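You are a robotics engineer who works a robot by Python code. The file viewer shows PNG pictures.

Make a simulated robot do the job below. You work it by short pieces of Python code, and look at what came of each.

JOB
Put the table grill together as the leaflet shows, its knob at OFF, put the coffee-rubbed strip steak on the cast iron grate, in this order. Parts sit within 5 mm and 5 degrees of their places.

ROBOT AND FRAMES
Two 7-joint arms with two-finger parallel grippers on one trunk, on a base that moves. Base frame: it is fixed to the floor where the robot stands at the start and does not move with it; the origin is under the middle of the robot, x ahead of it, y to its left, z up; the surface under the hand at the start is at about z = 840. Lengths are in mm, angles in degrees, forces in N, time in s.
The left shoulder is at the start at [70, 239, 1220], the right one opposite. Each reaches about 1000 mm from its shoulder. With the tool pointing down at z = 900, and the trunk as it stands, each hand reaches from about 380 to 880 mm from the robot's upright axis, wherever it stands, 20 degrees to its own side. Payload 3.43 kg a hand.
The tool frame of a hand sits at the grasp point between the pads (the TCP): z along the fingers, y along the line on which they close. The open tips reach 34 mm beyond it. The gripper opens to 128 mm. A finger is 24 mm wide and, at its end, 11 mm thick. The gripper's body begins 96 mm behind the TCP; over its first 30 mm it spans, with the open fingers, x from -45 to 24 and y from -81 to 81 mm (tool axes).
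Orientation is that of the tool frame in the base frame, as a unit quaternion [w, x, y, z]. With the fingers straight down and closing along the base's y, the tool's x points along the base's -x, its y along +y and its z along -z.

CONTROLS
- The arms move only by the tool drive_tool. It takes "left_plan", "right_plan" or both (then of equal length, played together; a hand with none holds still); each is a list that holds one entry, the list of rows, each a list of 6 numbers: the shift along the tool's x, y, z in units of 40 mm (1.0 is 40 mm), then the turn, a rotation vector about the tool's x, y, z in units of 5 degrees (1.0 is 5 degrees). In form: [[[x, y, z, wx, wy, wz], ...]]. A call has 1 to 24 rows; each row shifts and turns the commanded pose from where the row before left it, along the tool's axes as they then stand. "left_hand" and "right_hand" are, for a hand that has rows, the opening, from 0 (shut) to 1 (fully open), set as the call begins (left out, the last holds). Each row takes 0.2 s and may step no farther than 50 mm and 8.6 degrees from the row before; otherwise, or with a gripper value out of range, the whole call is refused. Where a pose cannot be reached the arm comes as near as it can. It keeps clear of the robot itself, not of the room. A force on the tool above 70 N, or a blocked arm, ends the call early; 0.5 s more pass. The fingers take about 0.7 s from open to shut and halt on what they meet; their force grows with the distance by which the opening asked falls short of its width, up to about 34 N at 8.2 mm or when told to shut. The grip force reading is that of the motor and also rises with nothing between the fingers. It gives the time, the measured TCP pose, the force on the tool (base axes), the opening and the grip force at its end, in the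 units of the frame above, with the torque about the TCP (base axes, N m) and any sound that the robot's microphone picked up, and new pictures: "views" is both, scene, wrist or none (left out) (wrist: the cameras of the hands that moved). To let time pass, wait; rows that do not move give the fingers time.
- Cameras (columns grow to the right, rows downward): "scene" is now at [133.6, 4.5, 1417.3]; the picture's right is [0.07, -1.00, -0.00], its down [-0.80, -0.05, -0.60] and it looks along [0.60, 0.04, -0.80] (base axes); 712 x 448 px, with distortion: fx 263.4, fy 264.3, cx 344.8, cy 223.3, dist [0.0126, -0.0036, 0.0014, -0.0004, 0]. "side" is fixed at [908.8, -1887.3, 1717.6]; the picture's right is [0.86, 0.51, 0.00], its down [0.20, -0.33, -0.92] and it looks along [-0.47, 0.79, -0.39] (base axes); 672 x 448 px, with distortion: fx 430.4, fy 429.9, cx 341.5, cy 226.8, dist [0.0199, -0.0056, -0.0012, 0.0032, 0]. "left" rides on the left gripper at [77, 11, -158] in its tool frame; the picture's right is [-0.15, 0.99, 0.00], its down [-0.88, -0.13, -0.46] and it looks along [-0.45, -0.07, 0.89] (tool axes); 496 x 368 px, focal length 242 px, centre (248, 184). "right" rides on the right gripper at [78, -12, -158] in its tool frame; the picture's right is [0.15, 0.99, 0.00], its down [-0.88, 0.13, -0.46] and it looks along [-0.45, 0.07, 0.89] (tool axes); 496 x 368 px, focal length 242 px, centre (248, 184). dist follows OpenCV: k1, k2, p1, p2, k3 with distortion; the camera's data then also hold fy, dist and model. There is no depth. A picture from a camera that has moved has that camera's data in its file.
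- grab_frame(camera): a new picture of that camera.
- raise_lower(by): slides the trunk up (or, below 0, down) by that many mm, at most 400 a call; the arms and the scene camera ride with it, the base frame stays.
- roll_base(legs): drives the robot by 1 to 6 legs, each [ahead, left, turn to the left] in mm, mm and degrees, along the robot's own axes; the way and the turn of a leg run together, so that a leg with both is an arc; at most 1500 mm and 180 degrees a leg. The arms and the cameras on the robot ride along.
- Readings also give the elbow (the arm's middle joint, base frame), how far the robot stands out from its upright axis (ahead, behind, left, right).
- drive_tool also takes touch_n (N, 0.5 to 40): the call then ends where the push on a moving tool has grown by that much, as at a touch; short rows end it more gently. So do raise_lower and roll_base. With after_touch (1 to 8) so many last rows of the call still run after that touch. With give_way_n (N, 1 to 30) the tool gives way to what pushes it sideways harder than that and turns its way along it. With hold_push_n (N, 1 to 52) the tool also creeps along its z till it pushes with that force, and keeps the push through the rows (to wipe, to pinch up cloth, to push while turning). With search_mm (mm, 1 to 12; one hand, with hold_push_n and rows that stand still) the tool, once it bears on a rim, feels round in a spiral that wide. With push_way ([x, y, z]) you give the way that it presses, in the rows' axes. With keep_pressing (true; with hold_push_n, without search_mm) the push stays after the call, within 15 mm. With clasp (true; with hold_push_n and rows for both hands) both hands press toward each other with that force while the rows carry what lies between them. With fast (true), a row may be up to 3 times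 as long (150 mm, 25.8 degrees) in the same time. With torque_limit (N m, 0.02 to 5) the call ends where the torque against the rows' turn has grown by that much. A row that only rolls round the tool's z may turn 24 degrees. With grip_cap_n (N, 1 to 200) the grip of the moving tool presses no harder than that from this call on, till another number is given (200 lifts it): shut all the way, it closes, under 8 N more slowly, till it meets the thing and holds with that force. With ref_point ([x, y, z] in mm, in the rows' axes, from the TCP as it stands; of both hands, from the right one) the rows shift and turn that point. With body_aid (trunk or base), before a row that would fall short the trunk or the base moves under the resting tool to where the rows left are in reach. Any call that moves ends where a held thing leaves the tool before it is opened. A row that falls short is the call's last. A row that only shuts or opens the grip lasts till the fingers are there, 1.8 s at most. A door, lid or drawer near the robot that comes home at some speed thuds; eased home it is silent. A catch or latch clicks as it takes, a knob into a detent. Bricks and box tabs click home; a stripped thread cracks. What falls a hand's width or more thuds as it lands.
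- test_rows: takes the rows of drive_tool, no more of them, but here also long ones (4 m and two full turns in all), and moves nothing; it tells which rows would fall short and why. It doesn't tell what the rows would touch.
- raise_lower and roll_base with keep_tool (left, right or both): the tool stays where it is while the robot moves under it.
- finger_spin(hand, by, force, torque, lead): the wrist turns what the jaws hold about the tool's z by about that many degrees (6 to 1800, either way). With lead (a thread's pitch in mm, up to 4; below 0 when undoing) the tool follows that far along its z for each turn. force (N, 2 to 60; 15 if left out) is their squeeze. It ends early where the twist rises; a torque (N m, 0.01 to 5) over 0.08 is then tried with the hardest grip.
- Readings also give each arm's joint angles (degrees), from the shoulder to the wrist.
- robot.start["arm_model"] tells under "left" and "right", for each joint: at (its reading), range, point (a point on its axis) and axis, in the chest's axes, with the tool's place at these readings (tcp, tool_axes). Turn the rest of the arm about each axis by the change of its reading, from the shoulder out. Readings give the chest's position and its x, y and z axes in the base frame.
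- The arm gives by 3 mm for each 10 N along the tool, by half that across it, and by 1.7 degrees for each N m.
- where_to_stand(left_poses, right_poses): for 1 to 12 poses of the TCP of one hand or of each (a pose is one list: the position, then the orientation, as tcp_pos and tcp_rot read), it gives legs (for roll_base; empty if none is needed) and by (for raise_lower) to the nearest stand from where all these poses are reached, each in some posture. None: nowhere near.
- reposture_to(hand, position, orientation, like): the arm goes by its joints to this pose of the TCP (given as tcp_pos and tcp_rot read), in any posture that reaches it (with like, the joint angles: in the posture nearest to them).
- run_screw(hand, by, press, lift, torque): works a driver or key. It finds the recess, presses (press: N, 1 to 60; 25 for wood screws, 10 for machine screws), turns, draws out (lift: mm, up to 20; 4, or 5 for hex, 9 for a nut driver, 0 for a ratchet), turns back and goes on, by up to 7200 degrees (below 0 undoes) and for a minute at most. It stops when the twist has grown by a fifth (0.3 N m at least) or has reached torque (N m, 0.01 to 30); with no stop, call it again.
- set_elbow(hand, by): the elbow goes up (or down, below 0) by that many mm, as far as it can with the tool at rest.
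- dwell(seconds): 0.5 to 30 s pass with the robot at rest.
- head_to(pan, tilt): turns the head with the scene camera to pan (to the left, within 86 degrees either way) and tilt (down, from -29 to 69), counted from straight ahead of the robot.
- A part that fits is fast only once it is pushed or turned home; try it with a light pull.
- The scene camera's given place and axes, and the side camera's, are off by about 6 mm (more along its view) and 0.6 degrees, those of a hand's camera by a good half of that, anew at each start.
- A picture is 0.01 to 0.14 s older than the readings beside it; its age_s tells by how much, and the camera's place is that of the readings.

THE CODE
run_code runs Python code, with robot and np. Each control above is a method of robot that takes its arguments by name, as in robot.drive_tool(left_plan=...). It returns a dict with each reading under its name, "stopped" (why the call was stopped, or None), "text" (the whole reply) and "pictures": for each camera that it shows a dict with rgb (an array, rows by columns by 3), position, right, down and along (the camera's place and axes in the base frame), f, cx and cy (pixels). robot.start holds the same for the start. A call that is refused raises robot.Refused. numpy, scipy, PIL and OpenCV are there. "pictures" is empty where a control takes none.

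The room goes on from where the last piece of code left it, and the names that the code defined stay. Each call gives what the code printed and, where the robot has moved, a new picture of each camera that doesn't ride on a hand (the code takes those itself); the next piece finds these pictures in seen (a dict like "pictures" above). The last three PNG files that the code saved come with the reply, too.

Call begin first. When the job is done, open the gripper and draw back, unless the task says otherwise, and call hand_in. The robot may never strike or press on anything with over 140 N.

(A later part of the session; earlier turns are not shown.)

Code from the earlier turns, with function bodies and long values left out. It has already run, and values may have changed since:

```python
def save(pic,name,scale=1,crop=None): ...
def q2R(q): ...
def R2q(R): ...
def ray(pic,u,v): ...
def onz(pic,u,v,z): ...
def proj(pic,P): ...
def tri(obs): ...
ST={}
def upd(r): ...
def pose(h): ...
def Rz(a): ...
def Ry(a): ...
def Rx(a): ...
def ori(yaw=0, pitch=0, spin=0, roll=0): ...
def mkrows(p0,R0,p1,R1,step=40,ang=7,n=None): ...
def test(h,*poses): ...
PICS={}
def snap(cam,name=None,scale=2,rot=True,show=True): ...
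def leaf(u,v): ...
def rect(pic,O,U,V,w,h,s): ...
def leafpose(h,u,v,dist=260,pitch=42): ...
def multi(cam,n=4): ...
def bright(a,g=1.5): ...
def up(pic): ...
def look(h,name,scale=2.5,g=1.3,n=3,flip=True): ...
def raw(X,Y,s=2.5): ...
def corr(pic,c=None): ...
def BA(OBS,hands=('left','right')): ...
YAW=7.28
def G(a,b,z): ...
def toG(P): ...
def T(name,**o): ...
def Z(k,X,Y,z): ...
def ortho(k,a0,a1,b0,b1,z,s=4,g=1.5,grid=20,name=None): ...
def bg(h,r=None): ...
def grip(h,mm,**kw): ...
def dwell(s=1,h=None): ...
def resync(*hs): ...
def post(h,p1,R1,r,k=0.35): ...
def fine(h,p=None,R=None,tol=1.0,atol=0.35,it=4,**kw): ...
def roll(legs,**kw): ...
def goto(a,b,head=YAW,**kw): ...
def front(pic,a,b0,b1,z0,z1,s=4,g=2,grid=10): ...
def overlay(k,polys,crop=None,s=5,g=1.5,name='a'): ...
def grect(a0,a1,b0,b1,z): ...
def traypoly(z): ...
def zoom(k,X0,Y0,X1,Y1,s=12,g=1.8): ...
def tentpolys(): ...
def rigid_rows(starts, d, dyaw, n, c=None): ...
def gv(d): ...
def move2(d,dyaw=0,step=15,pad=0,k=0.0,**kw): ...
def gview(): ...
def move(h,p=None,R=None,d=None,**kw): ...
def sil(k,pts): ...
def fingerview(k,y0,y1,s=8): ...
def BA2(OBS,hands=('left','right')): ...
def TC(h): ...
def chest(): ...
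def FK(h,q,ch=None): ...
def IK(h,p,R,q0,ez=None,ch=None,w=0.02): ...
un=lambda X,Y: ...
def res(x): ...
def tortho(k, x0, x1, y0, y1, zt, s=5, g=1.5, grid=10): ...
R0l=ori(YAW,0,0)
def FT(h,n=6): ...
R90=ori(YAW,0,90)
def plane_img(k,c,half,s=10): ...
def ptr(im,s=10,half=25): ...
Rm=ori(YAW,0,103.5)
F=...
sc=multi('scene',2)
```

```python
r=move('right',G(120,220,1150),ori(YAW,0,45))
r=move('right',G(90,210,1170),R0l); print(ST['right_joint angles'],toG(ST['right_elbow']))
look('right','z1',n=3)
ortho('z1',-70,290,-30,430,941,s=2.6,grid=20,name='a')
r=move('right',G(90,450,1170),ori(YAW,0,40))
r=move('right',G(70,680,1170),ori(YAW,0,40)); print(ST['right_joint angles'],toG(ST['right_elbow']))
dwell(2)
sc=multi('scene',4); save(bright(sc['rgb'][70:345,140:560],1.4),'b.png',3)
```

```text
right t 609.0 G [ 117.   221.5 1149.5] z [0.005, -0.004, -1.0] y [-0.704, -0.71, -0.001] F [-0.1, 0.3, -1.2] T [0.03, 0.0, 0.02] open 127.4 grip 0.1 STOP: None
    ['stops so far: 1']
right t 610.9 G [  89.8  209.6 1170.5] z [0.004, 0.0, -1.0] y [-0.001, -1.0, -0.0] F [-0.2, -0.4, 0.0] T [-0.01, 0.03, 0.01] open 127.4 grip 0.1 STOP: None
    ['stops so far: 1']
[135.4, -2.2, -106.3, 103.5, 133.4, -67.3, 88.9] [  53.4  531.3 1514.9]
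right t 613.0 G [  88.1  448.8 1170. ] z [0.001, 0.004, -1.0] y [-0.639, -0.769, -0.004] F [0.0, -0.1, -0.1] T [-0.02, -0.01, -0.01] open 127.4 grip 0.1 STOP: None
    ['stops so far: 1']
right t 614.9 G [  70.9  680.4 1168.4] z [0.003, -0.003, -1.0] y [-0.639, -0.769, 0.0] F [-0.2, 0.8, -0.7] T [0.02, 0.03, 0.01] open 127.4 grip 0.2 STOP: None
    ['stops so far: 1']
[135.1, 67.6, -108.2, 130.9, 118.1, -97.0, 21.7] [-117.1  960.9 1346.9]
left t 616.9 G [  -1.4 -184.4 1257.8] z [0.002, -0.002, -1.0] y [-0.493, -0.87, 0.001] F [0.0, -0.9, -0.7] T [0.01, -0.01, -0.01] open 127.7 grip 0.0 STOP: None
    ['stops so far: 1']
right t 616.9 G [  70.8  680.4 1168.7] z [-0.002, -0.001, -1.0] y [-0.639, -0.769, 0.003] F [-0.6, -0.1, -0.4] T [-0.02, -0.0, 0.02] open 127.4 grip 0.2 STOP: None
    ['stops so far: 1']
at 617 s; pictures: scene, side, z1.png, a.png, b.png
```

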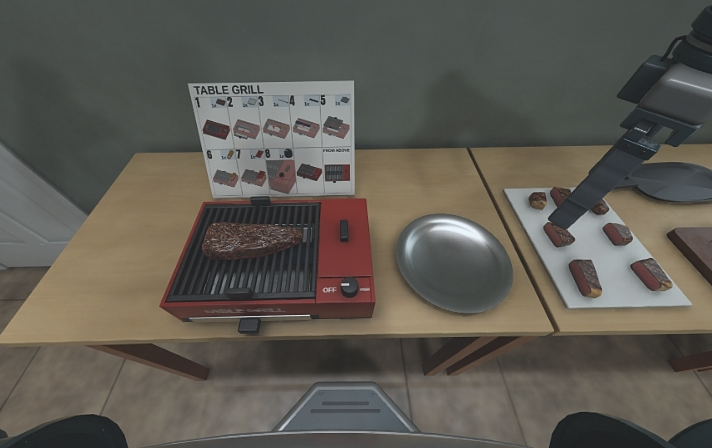

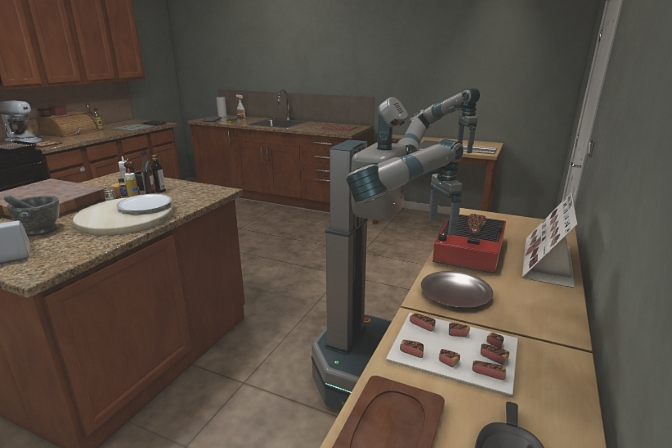

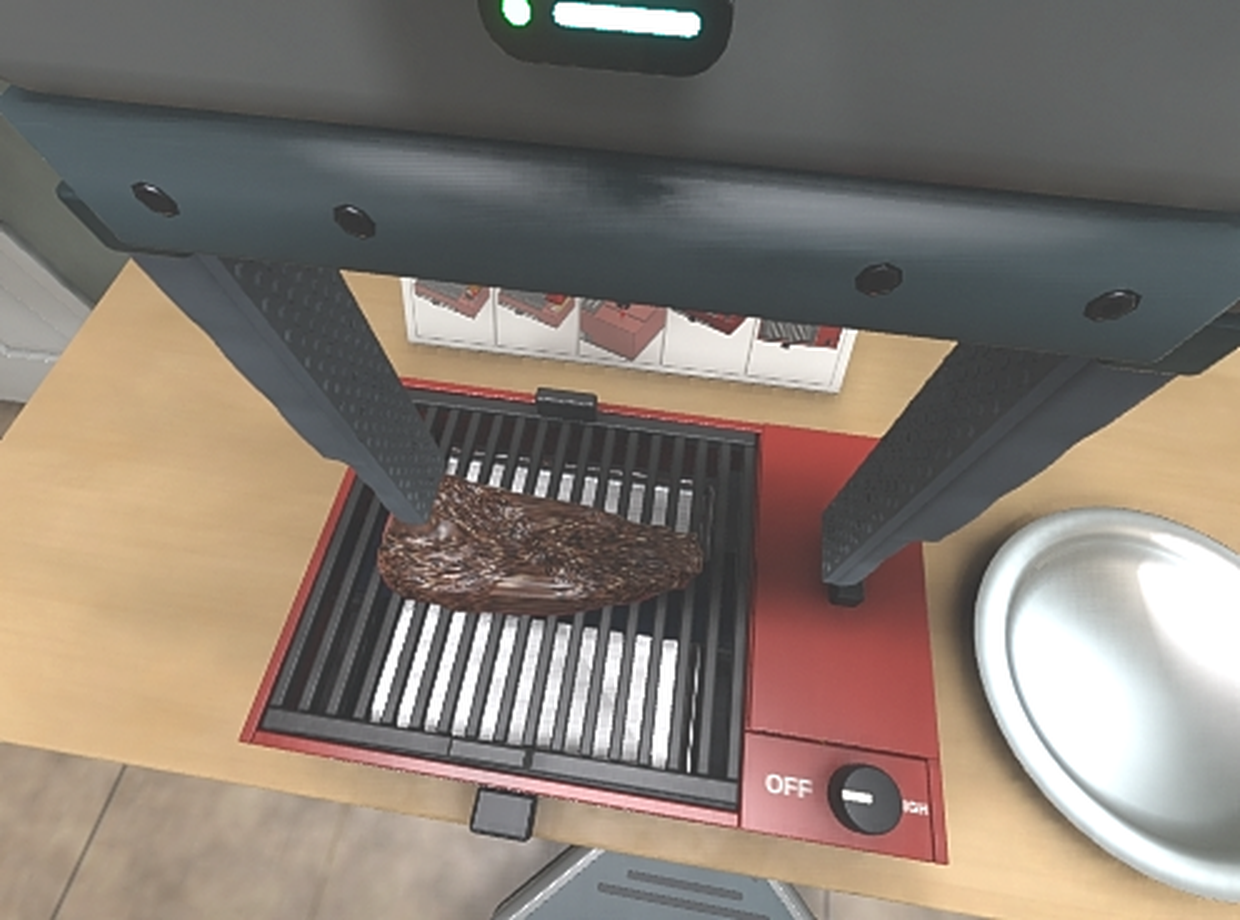

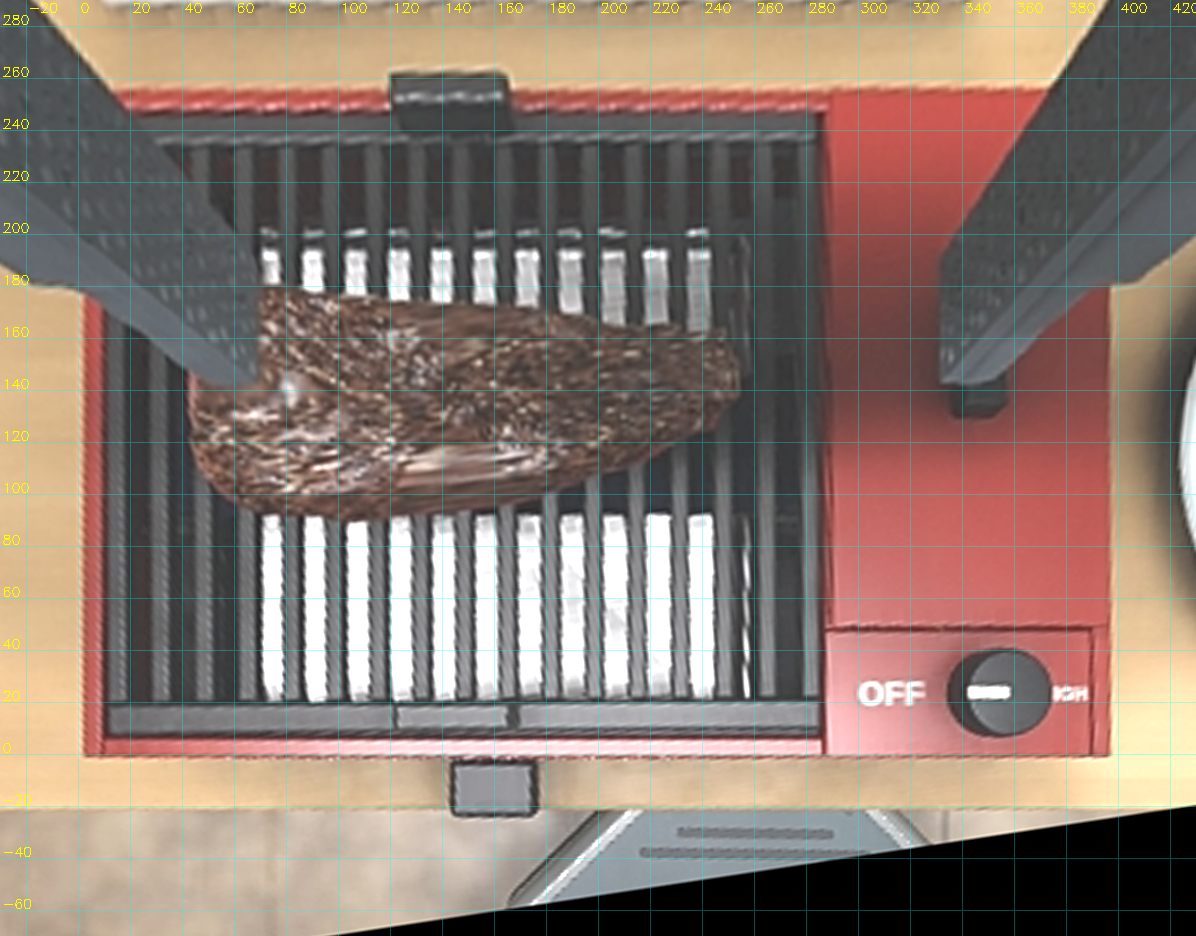

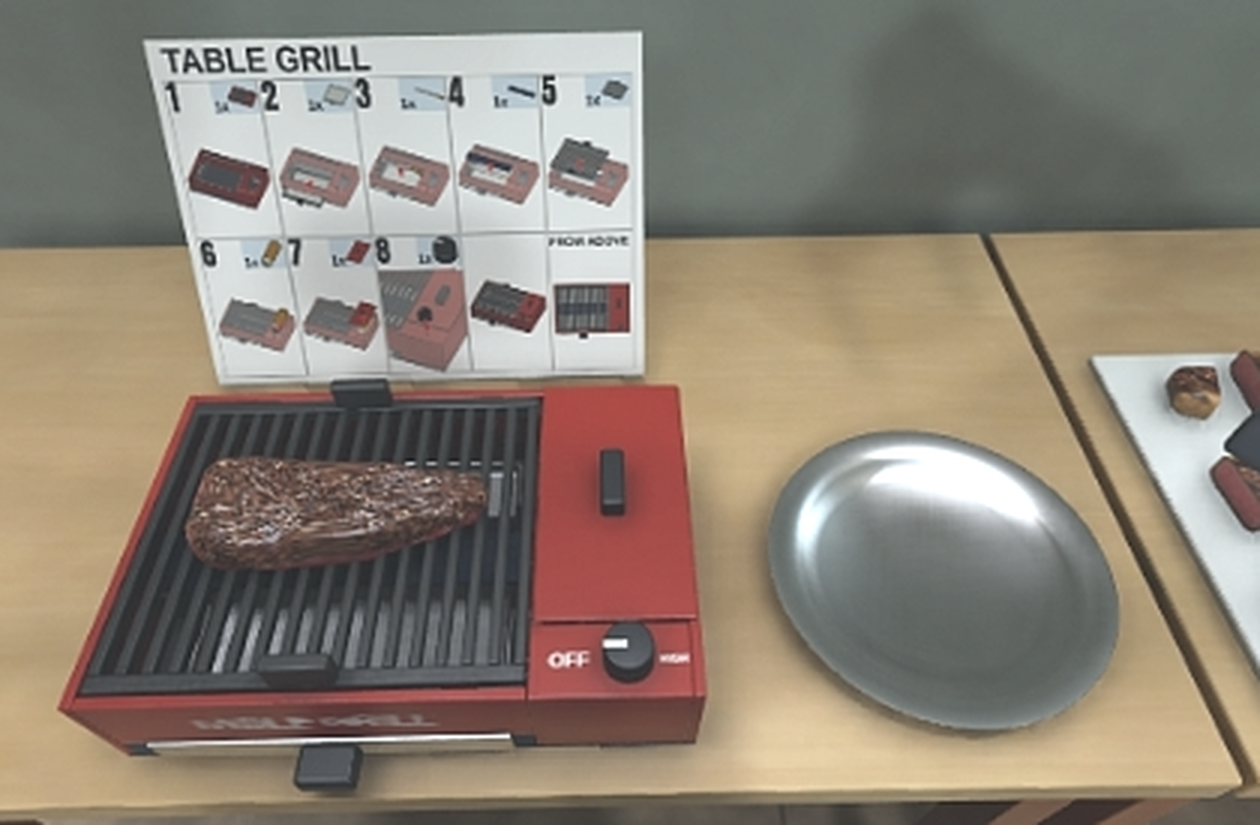

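```python
im=bright(up(PICS['k2']),1.3); save(im[122:160,148:272],'a.png',9)
r=upd(robot.head_to(pan=84,tilt=15))
sc=multi('scene',4); save(bright(sc['rgb'],1.3),'b.png',2)
r=upd(robot.head_to(pan=0,tilt=52))
```

```text
at 621 s; pictures: scene, side, a.png, b.png
```

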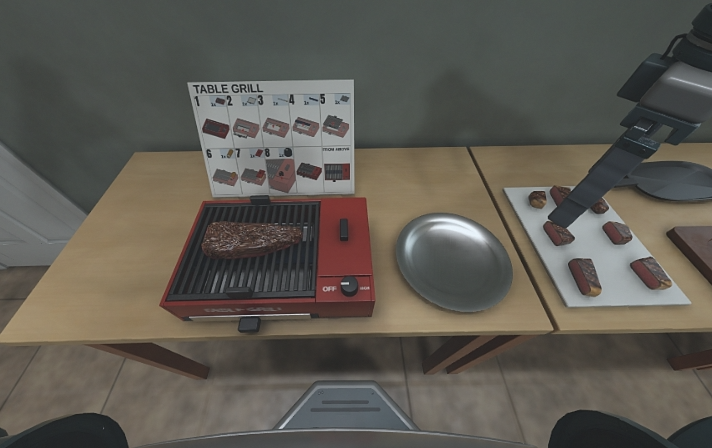

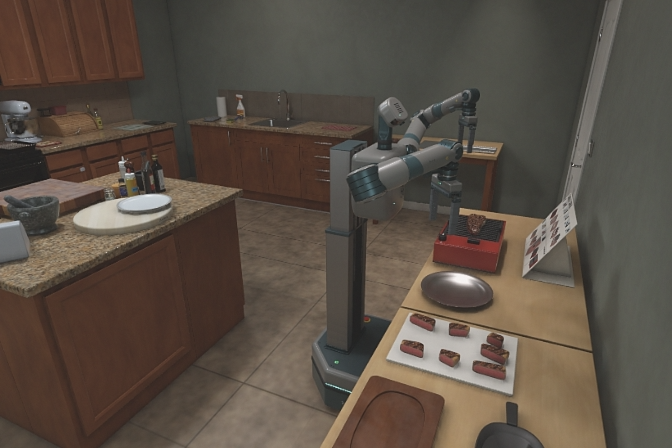

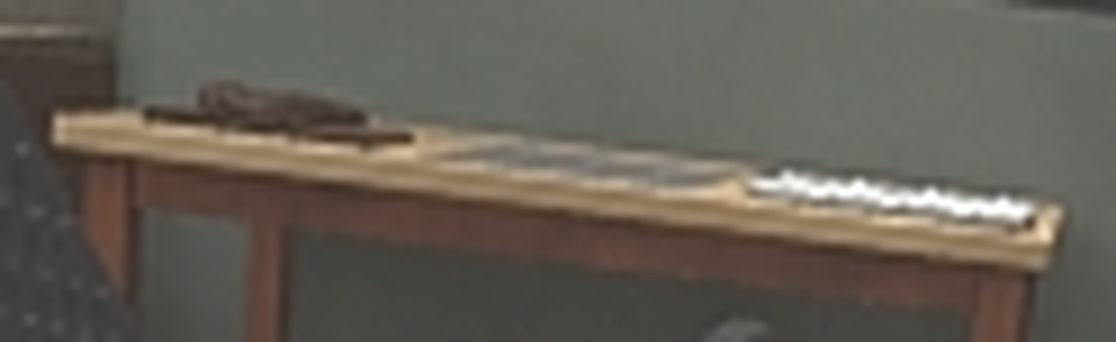

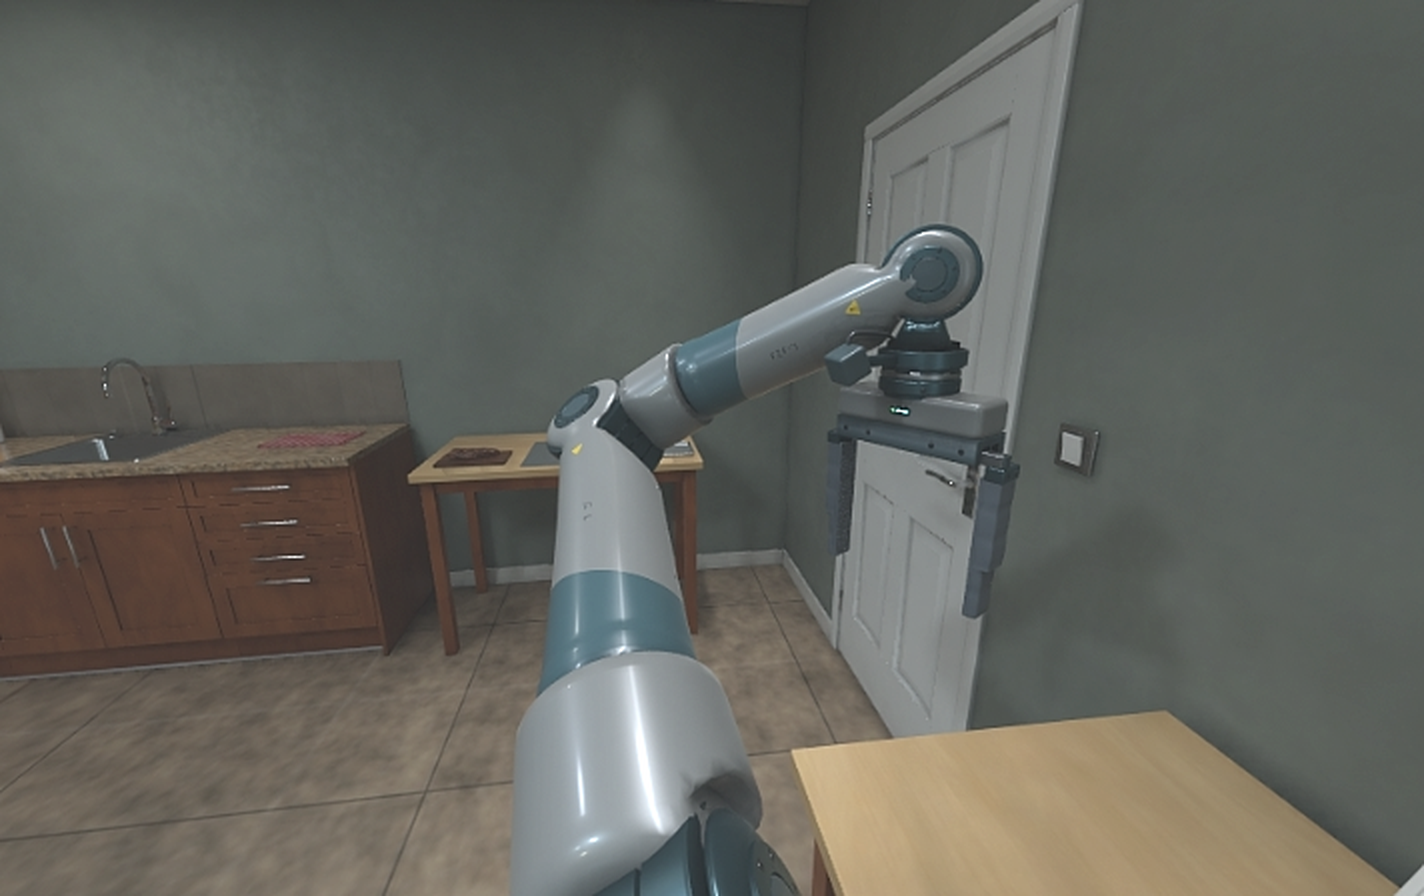

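Request:
hand_in()

```text
Handed in.
```

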